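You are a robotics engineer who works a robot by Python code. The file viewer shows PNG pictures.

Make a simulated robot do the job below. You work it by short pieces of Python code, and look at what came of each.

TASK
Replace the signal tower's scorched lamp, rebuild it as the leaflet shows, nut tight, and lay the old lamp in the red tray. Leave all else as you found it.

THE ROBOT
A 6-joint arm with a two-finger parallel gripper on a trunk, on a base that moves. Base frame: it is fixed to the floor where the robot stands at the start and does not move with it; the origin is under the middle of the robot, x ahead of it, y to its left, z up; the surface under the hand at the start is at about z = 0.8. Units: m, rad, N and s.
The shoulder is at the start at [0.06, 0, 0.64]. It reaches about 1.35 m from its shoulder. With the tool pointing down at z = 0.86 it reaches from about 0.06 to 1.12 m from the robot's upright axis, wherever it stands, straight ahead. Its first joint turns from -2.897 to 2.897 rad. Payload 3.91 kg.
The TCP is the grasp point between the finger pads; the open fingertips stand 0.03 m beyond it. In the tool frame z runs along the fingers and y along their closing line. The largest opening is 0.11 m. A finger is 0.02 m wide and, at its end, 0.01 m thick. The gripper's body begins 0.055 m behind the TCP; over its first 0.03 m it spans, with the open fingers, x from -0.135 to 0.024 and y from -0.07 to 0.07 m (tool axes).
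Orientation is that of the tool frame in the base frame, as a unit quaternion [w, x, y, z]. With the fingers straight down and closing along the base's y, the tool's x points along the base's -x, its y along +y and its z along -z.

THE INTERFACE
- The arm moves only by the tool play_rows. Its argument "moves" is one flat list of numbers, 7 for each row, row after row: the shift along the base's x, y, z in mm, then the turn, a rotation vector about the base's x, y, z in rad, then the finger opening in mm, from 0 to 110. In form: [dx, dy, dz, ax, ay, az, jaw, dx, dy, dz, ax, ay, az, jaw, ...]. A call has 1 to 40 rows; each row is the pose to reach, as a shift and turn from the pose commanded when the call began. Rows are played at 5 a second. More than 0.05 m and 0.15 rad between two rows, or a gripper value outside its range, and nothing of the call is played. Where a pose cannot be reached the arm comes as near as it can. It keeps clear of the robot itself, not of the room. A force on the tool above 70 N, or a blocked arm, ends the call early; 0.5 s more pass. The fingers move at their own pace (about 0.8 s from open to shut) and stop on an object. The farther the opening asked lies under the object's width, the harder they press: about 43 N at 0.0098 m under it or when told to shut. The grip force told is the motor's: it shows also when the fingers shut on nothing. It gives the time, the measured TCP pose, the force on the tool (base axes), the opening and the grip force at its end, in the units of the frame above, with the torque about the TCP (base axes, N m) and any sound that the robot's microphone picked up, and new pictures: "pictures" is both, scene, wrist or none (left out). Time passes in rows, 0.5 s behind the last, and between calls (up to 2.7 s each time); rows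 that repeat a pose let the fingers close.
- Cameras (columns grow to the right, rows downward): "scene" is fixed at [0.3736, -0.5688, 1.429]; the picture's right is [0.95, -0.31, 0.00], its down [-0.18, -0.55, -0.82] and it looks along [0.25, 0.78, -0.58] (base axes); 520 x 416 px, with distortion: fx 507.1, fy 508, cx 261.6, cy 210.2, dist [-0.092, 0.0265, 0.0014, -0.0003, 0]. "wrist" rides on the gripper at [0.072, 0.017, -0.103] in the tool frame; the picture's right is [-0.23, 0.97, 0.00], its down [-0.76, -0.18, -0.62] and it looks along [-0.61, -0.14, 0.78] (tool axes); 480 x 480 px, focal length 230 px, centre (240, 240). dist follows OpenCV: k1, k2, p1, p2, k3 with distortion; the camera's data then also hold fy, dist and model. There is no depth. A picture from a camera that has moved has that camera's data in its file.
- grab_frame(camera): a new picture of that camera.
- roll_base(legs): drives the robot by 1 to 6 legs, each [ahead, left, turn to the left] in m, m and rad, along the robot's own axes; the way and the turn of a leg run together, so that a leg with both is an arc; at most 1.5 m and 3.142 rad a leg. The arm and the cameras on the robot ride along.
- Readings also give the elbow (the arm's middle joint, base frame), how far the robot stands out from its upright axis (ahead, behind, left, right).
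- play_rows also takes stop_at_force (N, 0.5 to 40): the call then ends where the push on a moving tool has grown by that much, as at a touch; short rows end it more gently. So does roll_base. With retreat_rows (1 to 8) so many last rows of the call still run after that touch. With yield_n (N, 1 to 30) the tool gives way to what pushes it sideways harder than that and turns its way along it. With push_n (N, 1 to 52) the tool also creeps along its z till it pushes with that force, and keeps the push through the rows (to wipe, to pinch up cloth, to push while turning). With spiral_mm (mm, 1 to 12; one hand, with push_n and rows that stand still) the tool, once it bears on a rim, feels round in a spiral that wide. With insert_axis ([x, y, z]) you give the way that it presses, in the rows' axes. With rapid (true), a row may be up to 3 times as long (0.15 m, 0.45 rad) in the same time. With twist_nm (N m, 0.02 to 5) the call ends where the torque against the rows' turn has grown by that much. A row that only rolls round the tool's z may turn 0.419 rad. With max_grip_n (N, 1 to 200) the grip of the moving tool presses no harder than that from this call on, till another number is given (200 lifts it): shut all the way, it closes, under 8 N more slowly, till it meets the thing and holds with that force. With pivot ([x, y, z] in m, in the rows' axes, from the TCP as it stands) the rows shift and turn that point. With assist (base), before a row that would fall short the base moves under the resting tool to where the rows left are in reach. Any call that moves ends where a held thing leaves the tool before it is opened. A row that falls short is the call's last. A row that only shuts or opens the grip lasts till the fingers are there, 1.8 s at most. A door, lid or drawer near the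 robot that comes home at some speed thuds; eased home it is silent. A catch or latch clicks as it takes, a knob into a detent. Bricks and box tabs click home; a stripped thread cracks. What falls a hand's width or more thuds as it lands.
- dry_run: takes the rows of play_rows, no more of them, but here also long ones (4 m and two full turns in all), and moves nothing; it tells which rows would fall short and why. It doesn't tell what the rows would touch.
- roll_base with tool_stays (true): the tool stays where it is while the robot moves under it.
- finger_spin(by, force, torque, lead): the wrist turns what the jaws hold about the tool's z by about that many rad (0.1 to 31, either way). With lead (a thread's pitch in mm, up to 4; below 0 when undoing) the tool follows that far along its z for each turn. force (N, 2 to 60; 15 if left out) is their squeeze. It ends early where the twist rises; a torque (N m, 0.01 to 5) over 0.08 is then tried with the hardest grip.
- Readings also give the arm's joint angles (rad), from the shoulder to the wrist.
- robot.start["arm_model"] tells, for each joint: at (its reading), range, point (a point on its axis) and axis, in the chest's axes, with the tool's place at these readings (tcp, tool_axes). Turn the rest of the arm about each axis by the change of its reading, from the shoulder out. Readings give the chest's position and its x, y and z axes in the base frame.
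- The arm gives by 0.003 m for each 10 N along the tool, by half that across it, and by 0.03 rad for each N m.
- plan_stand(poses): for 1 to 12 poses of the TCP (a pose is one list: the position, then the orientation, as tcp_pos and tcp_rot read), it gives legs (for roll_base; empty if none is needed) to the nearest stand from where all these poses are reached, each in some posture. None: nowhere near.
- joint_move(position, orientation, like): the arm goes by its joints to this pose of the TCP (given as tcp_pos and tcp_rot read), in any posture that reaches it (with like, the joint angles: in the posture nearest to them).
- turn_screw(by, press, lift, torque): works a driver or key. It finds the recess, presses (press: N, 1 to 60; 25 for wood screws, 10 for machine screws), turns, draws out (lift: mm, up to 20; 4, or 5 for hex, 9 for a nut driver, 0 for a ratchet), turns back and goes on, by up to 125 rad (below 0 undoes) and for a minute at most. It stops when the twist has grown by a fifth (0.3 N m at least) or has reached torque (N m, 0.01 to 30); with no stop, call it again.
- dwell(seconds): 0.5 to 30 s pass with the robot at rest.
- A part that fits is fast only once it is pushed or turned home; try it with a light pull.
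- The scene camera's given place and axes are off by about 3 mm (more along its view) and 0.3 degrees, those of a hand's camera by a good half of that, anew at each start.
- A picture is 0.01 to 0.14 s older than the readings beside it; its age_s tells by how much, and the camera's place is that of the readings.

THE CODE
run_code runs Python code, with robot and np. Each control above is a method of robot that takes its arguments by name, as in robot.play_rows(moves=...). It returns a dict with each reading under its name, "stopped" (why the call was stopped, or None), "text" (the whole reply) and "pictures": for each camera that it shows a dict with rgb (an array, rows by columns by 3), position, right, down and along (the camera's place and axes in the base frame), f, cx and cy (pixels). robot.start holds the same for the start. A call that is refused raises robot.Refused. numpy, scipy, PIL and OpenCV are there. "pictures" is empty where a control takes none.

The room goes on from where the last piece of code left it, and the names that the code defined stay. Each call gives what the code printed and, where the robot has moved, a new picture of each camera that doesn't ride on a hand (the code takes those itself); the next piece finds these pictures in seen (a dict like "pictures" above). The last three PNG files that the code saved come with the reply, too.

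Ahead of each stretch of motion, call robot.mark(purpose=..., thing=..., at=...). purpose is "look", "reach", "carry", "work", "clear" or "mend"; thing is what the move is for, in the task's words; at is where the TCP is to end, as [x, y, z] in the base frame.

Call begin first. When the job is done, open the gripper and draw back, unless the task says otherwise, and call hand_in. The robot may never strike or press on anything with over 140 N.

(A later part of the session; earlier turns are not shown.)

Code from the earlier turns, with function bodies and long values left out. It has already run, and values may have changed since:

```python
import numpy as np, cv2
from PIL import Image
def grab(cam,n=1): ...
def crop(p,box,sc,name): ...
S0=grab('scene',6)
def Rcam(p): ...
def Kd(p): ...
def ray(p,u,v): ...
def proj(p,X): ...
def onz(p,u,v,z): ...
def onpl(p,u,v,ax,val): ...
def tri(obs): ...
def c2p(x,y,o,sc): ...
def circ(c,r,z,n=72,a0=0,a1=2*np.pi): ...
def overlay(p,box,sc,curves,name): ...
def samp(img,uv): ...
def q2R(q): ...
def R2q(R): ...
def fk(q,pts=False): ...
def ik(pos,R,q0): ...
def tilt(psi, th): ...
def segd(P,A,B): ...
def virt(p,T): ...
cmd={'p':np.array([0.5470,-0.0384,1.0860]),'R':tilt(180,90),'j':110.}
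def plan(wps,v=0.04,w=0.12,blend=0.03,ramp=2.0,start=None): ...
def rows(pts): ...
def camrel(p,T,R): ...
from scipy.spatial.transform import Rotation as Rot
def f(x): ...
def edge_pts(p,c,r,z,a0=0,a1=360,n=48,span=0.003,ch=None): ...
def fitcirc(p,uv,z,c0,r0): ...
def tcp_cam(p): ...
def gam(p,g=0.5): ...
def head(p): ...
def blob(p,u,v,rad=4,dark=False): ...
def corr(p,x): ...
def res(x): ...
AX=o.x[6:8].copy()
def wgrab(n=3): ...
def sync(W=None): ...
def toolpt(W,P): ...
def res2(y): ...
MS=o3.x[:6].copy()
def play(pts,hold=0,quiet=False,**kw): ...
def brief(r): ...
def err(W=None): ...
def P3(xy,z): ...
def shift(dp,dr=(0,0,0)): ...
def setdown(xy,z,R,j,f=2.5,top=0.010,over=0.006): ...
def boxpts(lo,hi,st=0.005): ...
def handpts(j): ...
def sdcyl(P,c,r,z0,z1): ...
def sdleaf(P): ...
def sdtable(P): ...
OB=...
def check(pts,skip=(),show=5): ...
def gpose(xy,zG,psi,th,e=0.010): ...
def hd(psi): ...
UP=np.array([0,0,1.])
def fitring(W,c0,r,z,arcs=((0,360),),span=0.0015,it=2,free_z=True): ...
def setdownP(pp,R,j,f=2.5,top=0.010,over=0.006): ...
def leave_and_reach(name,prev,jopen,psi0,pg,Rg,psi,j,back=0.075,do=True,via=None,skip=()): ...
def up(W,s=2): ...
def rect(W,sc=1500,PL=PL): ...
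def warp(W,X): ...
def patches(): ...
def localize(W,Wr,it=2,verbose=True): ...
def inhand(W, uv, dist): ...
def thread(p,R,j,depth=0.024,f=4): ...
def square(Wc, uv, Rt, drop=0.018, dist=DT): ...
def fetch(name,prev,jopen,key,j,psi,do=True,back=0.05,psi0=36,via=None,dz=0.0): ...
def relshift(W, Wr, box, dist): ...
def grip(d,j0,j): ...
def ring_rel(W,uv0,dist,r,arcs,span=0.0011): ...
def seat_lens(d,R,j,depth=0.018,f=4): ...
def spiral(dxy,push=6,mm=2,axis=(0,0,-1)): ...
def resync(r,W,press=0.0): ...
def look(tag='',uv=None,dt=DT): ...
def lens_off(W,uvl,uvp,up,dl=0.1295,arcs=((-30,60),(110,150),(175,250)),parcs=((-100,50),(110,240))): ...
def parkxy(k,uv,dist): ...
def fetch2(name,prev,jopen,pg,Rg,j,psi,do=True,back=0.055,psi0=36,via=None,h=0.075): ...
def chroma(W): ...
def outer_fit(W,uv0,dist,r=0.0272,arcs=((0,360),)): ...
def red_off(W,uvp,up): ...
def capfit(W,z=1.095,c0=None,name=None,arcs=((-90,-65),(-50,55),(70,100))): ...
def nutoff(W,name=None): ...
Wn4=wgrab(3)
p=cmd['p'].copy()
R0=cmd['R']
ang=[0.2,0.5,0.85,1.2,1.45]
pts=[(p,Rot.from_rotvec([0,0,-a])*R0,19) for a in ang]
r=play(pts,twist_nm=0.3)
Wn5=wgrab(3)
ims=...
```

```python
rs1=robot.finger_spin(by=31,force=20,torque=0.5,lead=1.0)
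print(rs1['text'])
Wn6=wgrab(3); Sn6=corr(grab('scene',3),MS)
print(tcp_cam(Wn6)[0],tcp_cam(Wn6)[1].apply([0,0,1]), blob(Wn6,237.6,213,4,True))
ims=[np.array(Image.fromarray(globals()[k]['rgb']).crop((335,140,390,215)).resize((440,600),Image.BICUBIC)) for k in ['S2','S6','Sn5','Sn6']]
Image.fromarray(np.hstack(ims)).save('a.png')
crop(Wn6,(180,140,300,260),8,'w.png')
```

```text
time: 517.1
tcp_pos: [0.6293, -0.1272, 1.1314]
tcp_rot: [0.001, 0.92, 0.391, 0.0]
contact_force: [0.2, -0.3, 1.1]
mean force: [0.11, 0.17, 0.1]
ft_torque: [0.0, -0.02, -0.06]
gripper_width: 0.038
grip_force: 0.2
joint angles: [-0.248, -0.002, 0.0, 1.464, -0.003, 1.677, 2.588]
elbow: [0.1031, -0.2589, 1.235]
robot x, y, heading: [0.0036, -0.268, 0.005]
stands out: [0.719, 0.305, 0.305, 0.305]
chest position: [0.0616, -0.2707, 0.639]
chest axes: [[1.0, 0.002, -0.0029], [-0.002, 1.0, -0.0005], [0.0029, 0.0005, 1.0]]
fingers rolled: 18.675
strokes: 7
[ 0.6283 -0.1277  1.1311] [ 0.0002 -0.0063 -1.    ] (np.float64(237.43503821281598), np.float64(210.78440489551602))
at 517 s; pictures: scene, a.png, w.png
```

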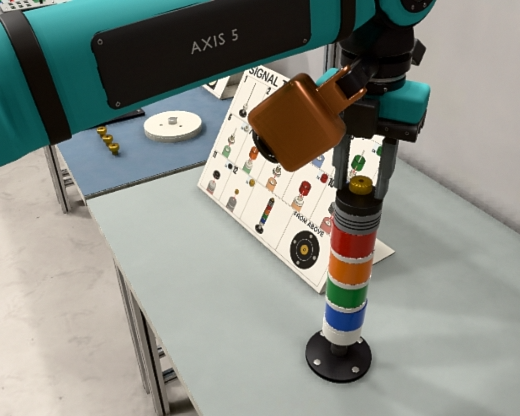

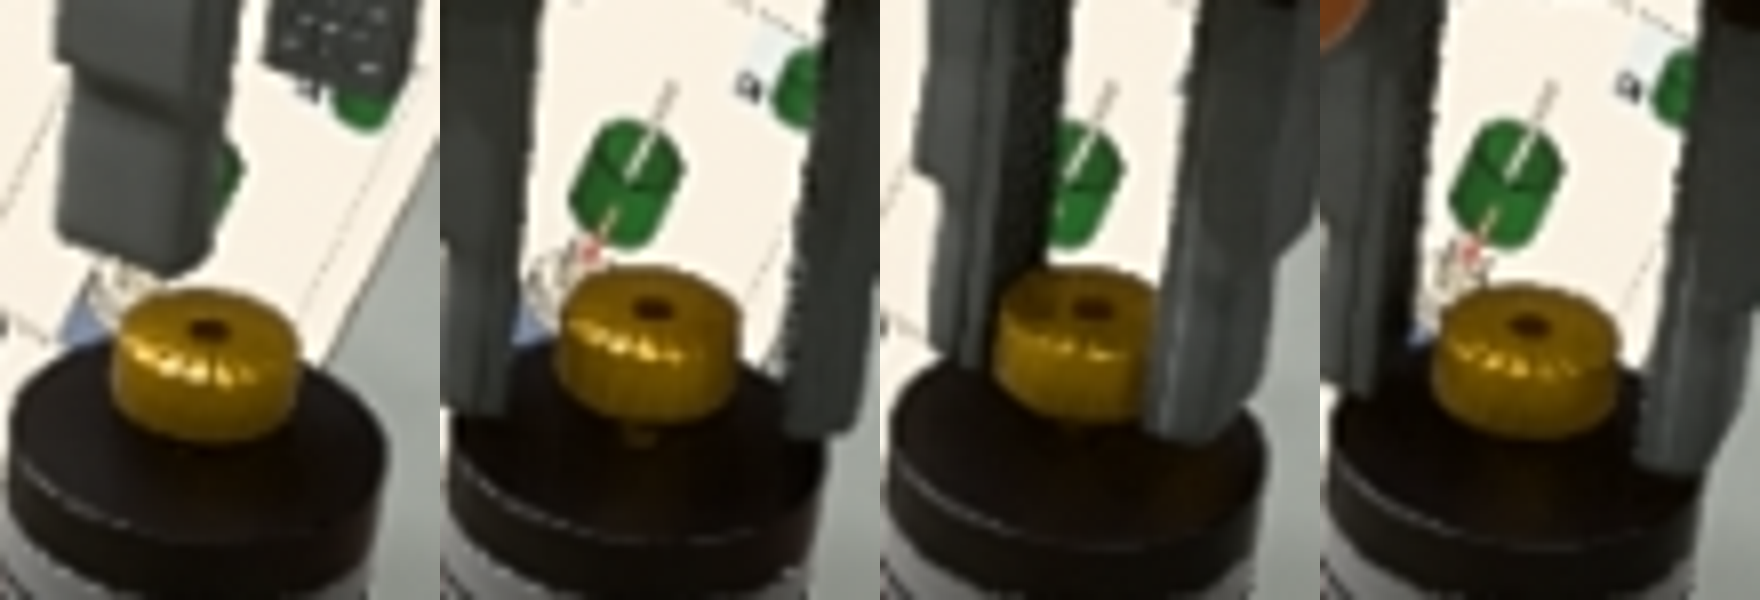

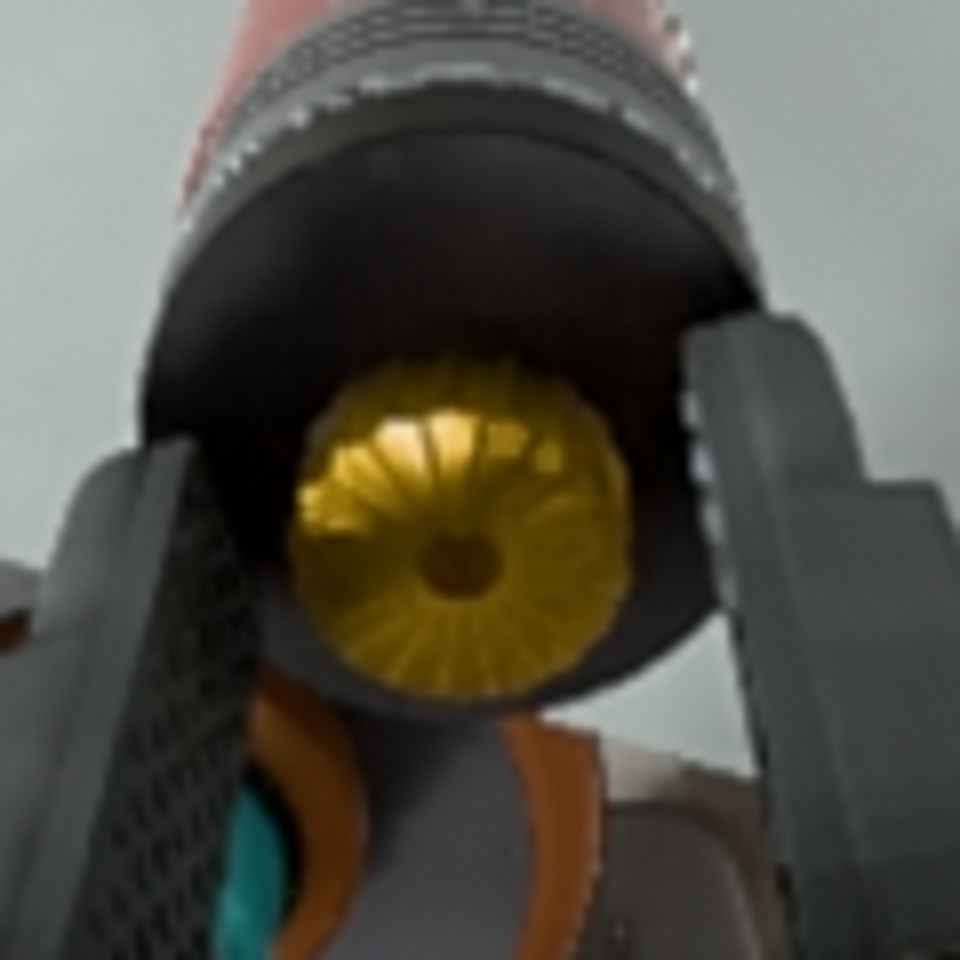

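```python
print(rs1['stopped'])
rs2=robot.finger_spin(by=12,force=20,torque=0.5,lead=1.0)
print(rs2['text'])
Wn7=wgrab(3); Sn7=corr(grab('scene',6),MS)
print(tcp_cam(Wn7)[0],tcp_cam(Wn7)[1].apply([0,0,1]), blob(Wn7,237.6,212,4,True))
ims=[np.array(Image.fromarray(globals()[k]['rgb']).crop((335,140,390,215)).resize((440,600),Image.BICUBIC)) for k in ['S2','S6','Sn6','Sn7']]
Image.fromarray(np.hstack(ims)).save('a.png')
crop(Wn7,(180,140,300,260),8,'w.png')
for k in ['S0','S2','S6','Sn6','Sn7']: print(k,np.round(blob(globals()[k],360.6,180,2,True),2))
```

```text
None
time: 572.2
tcp_pos: [0.631, -0.126, 1.1277]
tcp_rot: [-0.001, -0.018, 1.0, -0.001]
contact_force: [0.4, -0.5, 1.1]
mean force: [0.19, 0.21, 0.09]
ft_torque: [0.01, -0.01, -0.01]
gripper_width: 0.0381
grip_force: 0.1
joint angles: [-0.248, -0.002, 0.0, 1.468, -0.002, 1.674, 0.215]
elbow: [0.1031, -0.2589, 1.235]
robot x, y, heading: [0.0036, -0.268, 0.005]
stands out: [0.77, 0.305, 0.305, 0.305]
chest position: [0.0616, -0.2707, 0.639]
chest axes: [[1.0, 0.002, -0.0029], [-0.002, 1.0, -0.0005], [0.0029, 0.0005, 1.0]]
fingers rolled: 10.14
strokes: 6
stopped: the twist at the wrist rose to the torque asked for
[ 0.6307 -0.125   1.128 ] [ 0.0016 -0.002  -1.    ] (np.float64(237.43685626797813), np.float64(212.01039250255175))
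S0 [360.6  180.92]
S2 [360.58 180.94]
S6 [360.56 178.48]
Sn6 [360.57 180.28]
Sn7 [360.42 181.17]
at 572 s; pictures: scene, a.png, w.png
```

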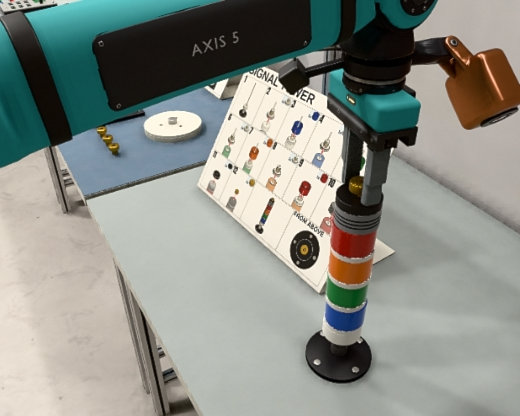

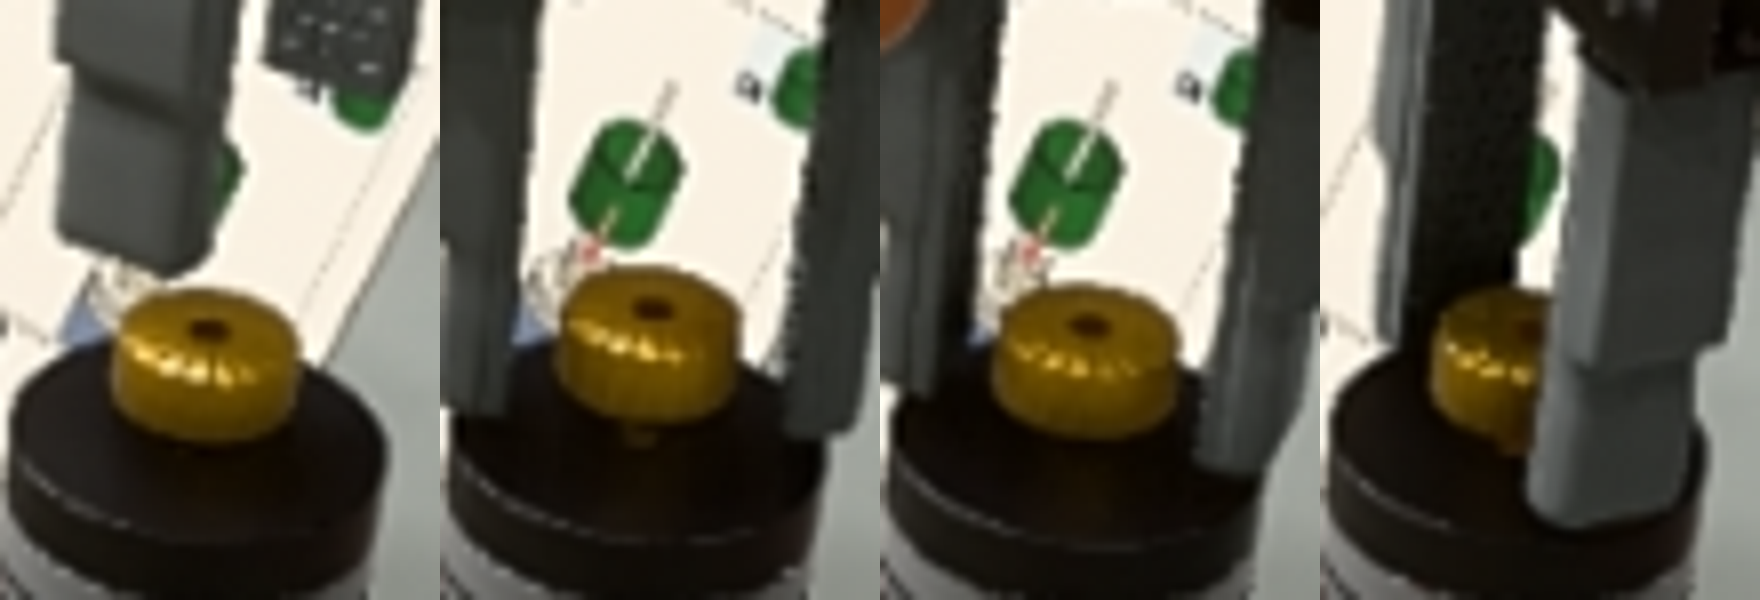

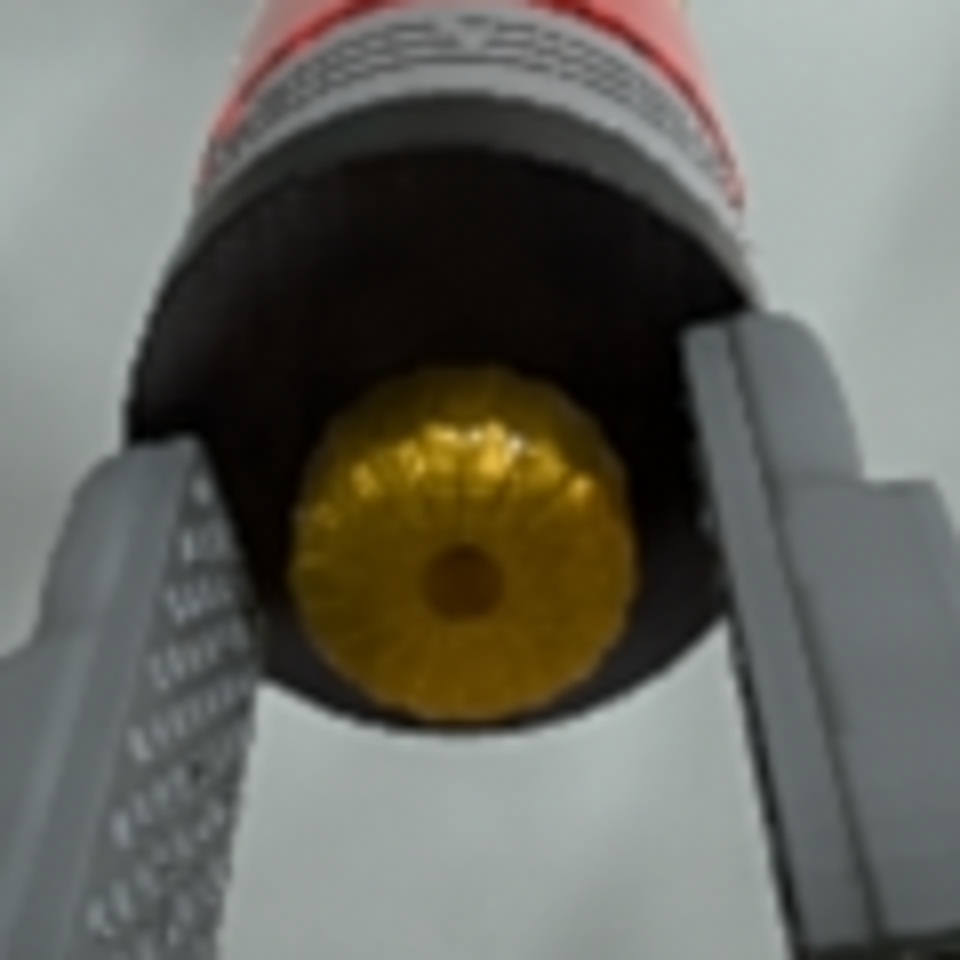

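```python
resync(rs2,Wn7); cmd['j']=38
p=cmd['p'].copy(); R=cmd['R']
pe=np.array([0.52,-0.19,1.24])
pts=plan([(p+[0,0,0.075],R,60),(pe,R,80)],blend=0.035)
OB['nut']=(AX,0.013,1.095,1.113)
check(pts)
print(robot.dry_run(moves=rows(pts))['text'])
robot.mark(purpose='clear', thing="signal tower", at=[float(x) for x in pe])
r=play(pts)
Wend=wgrab(4); Send=corr(grab('scene',6),MS)
ims=[np.array(Image.fromarray(globals()[k]['rgb']).crop((295,160,400,395)).resize((525,1175),Image.BICUBIC)) for k in ['S0','Send']]
Image.fromarray(np.hstack(ims)).save('a.png')
Image.fromarray(Wend['rgb']).resize((960,960),Image.BICUBIC).save('w.png')
Image.fromarray(np.hstack([S0['rgb'],Send['rgb']])).resize((1560,624),Image.BICUBIC).save('b.png')
for k in ['S0','S2','Send']: print(k,np.round(blob(globals()[k],360.6,181,2,True),2))
```

```text
8 rows; q [-0.25 -0.15  0.    1.33 -0.    1.69  0.14] [-0.17  0.02  0.    1.45 -0.    1.88  0.21]
   [(('fing', 'nut'), 7, 0), (('fing', 'stack'), 11, 0), (('fing', 'rod'), 17, 0), (('body', 'nut'), 78, 0), (('body', 'rod'), 86, 0)]
every row is in reach
t 574.8  tcp [0.5186, -0.1916, 1.2424] err [-1.4 -1.6  2.4] F [-0.2, 0.0, 0.5] T [0.01, -0.02, -0.02] w 0.0799 g 0.1 q [-0.17 -0.15  1.4   0.    1.89  0.14]
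S0 [360.6  180.92]
S2 [360.58 180.94]
Send [360.57 180.95]
at 575 s; pictures: scene, a.png, w.png, b.png
```

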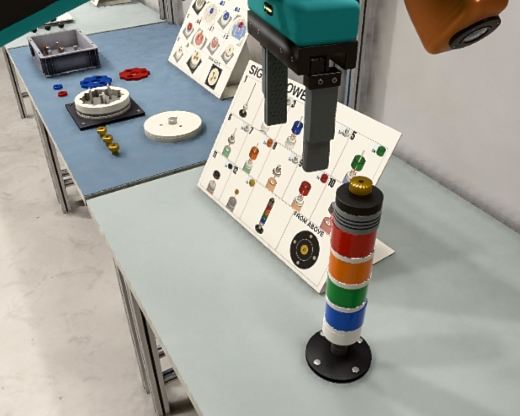

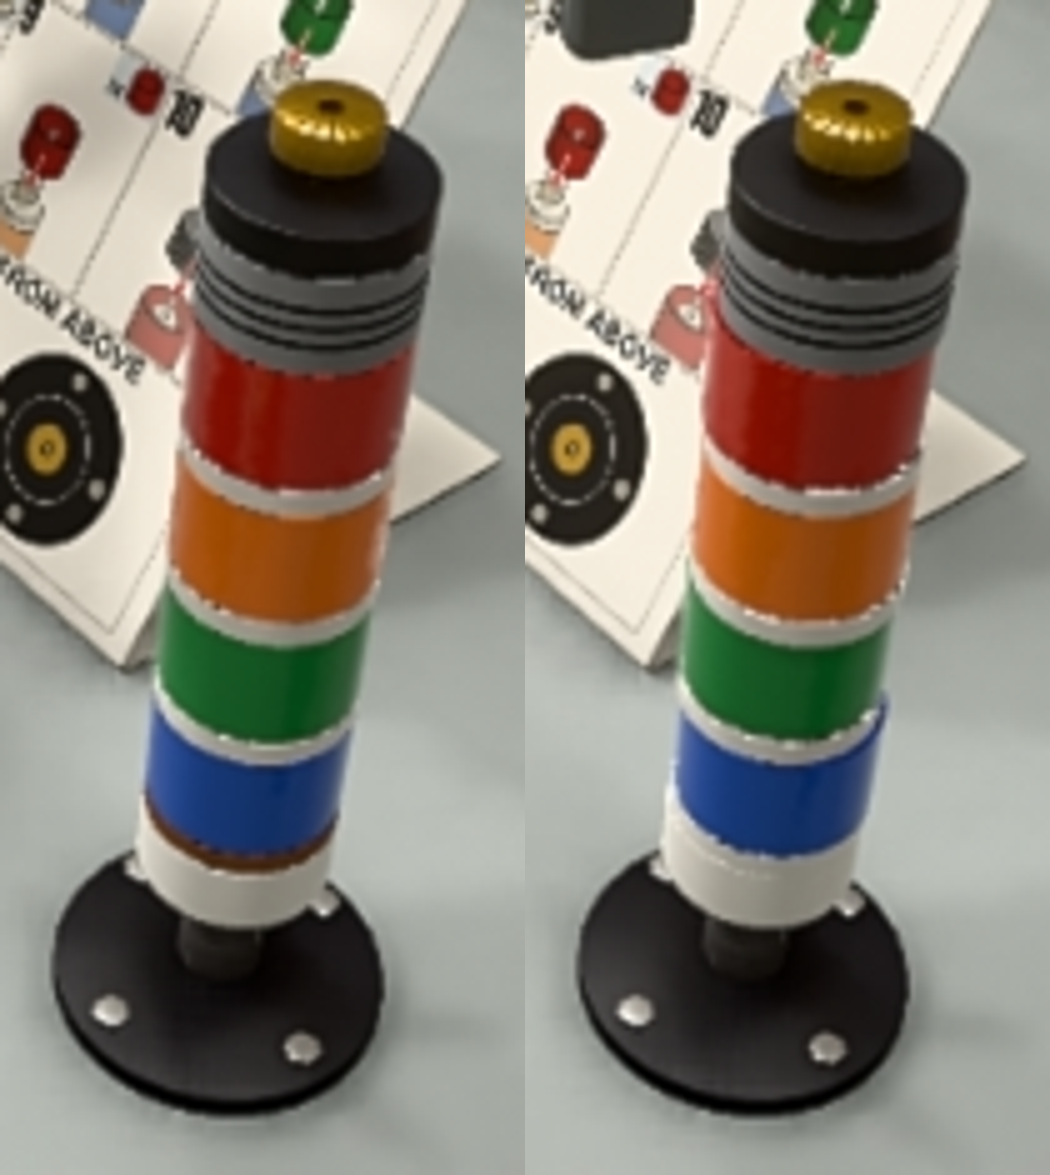

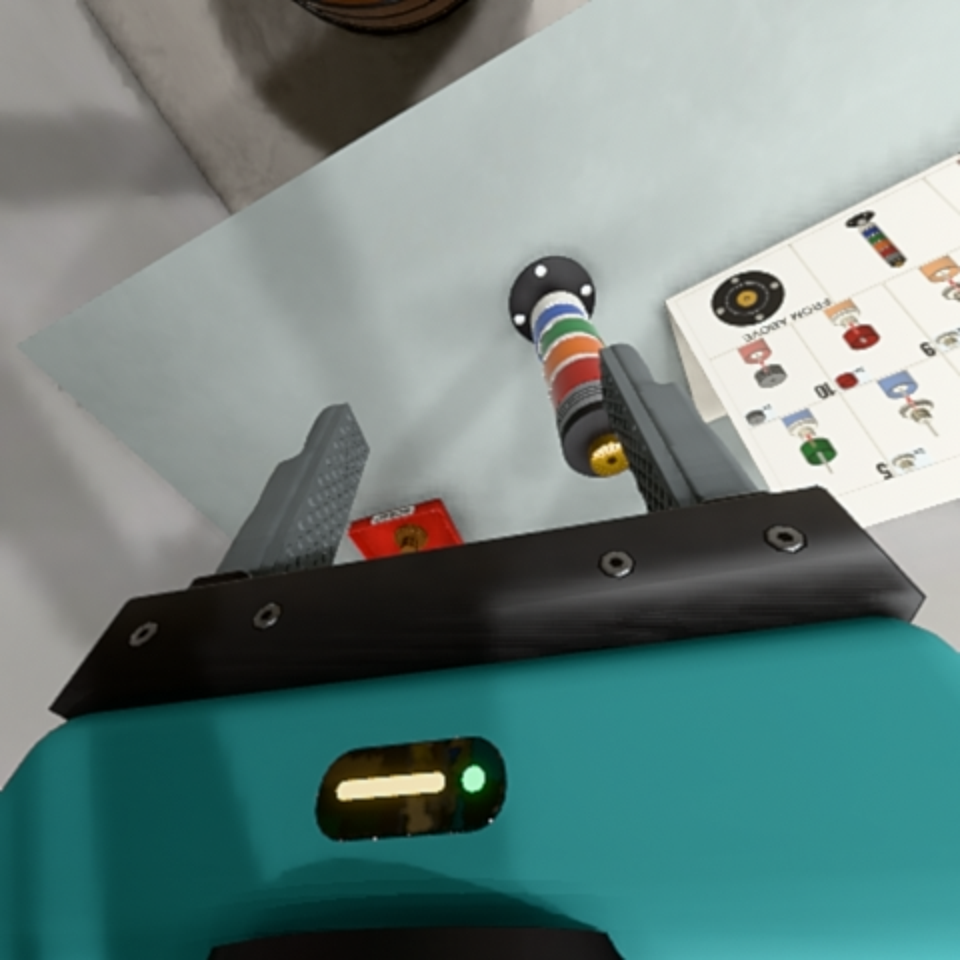

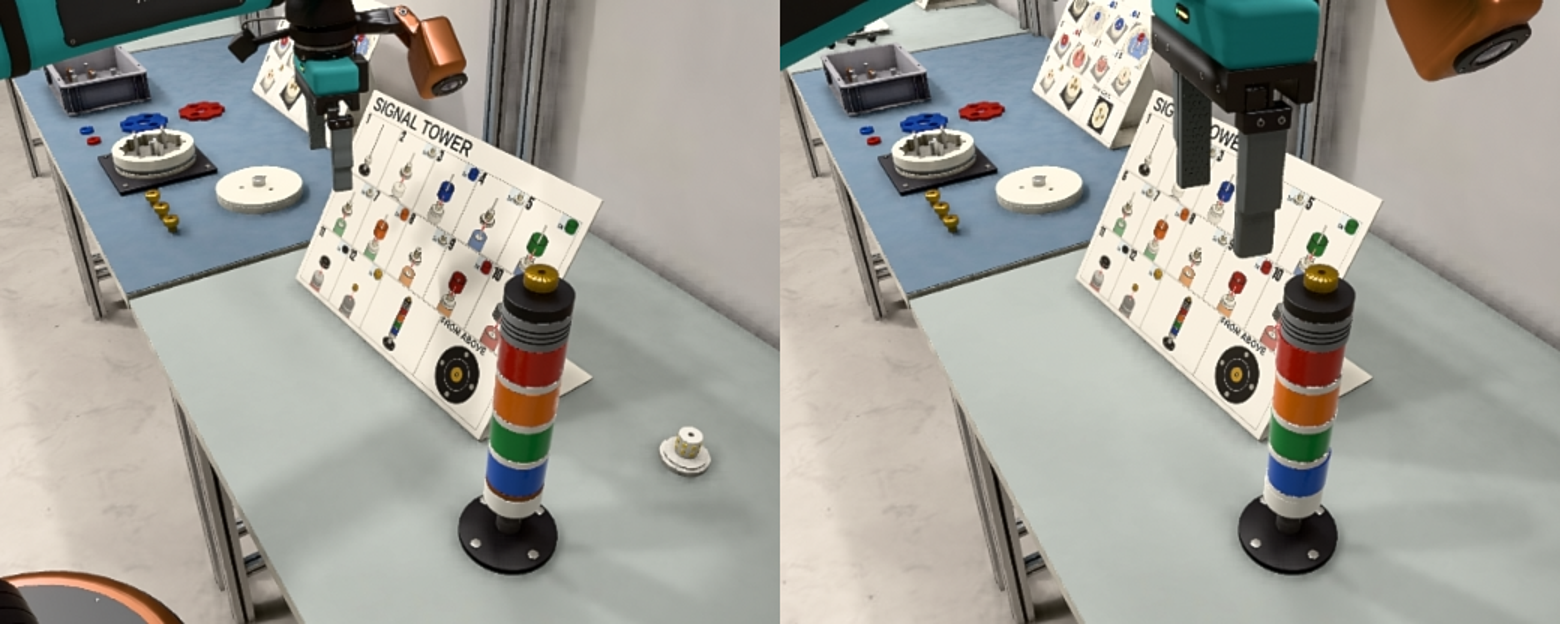

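Request:
hand_in()

```text
Handed in.
```

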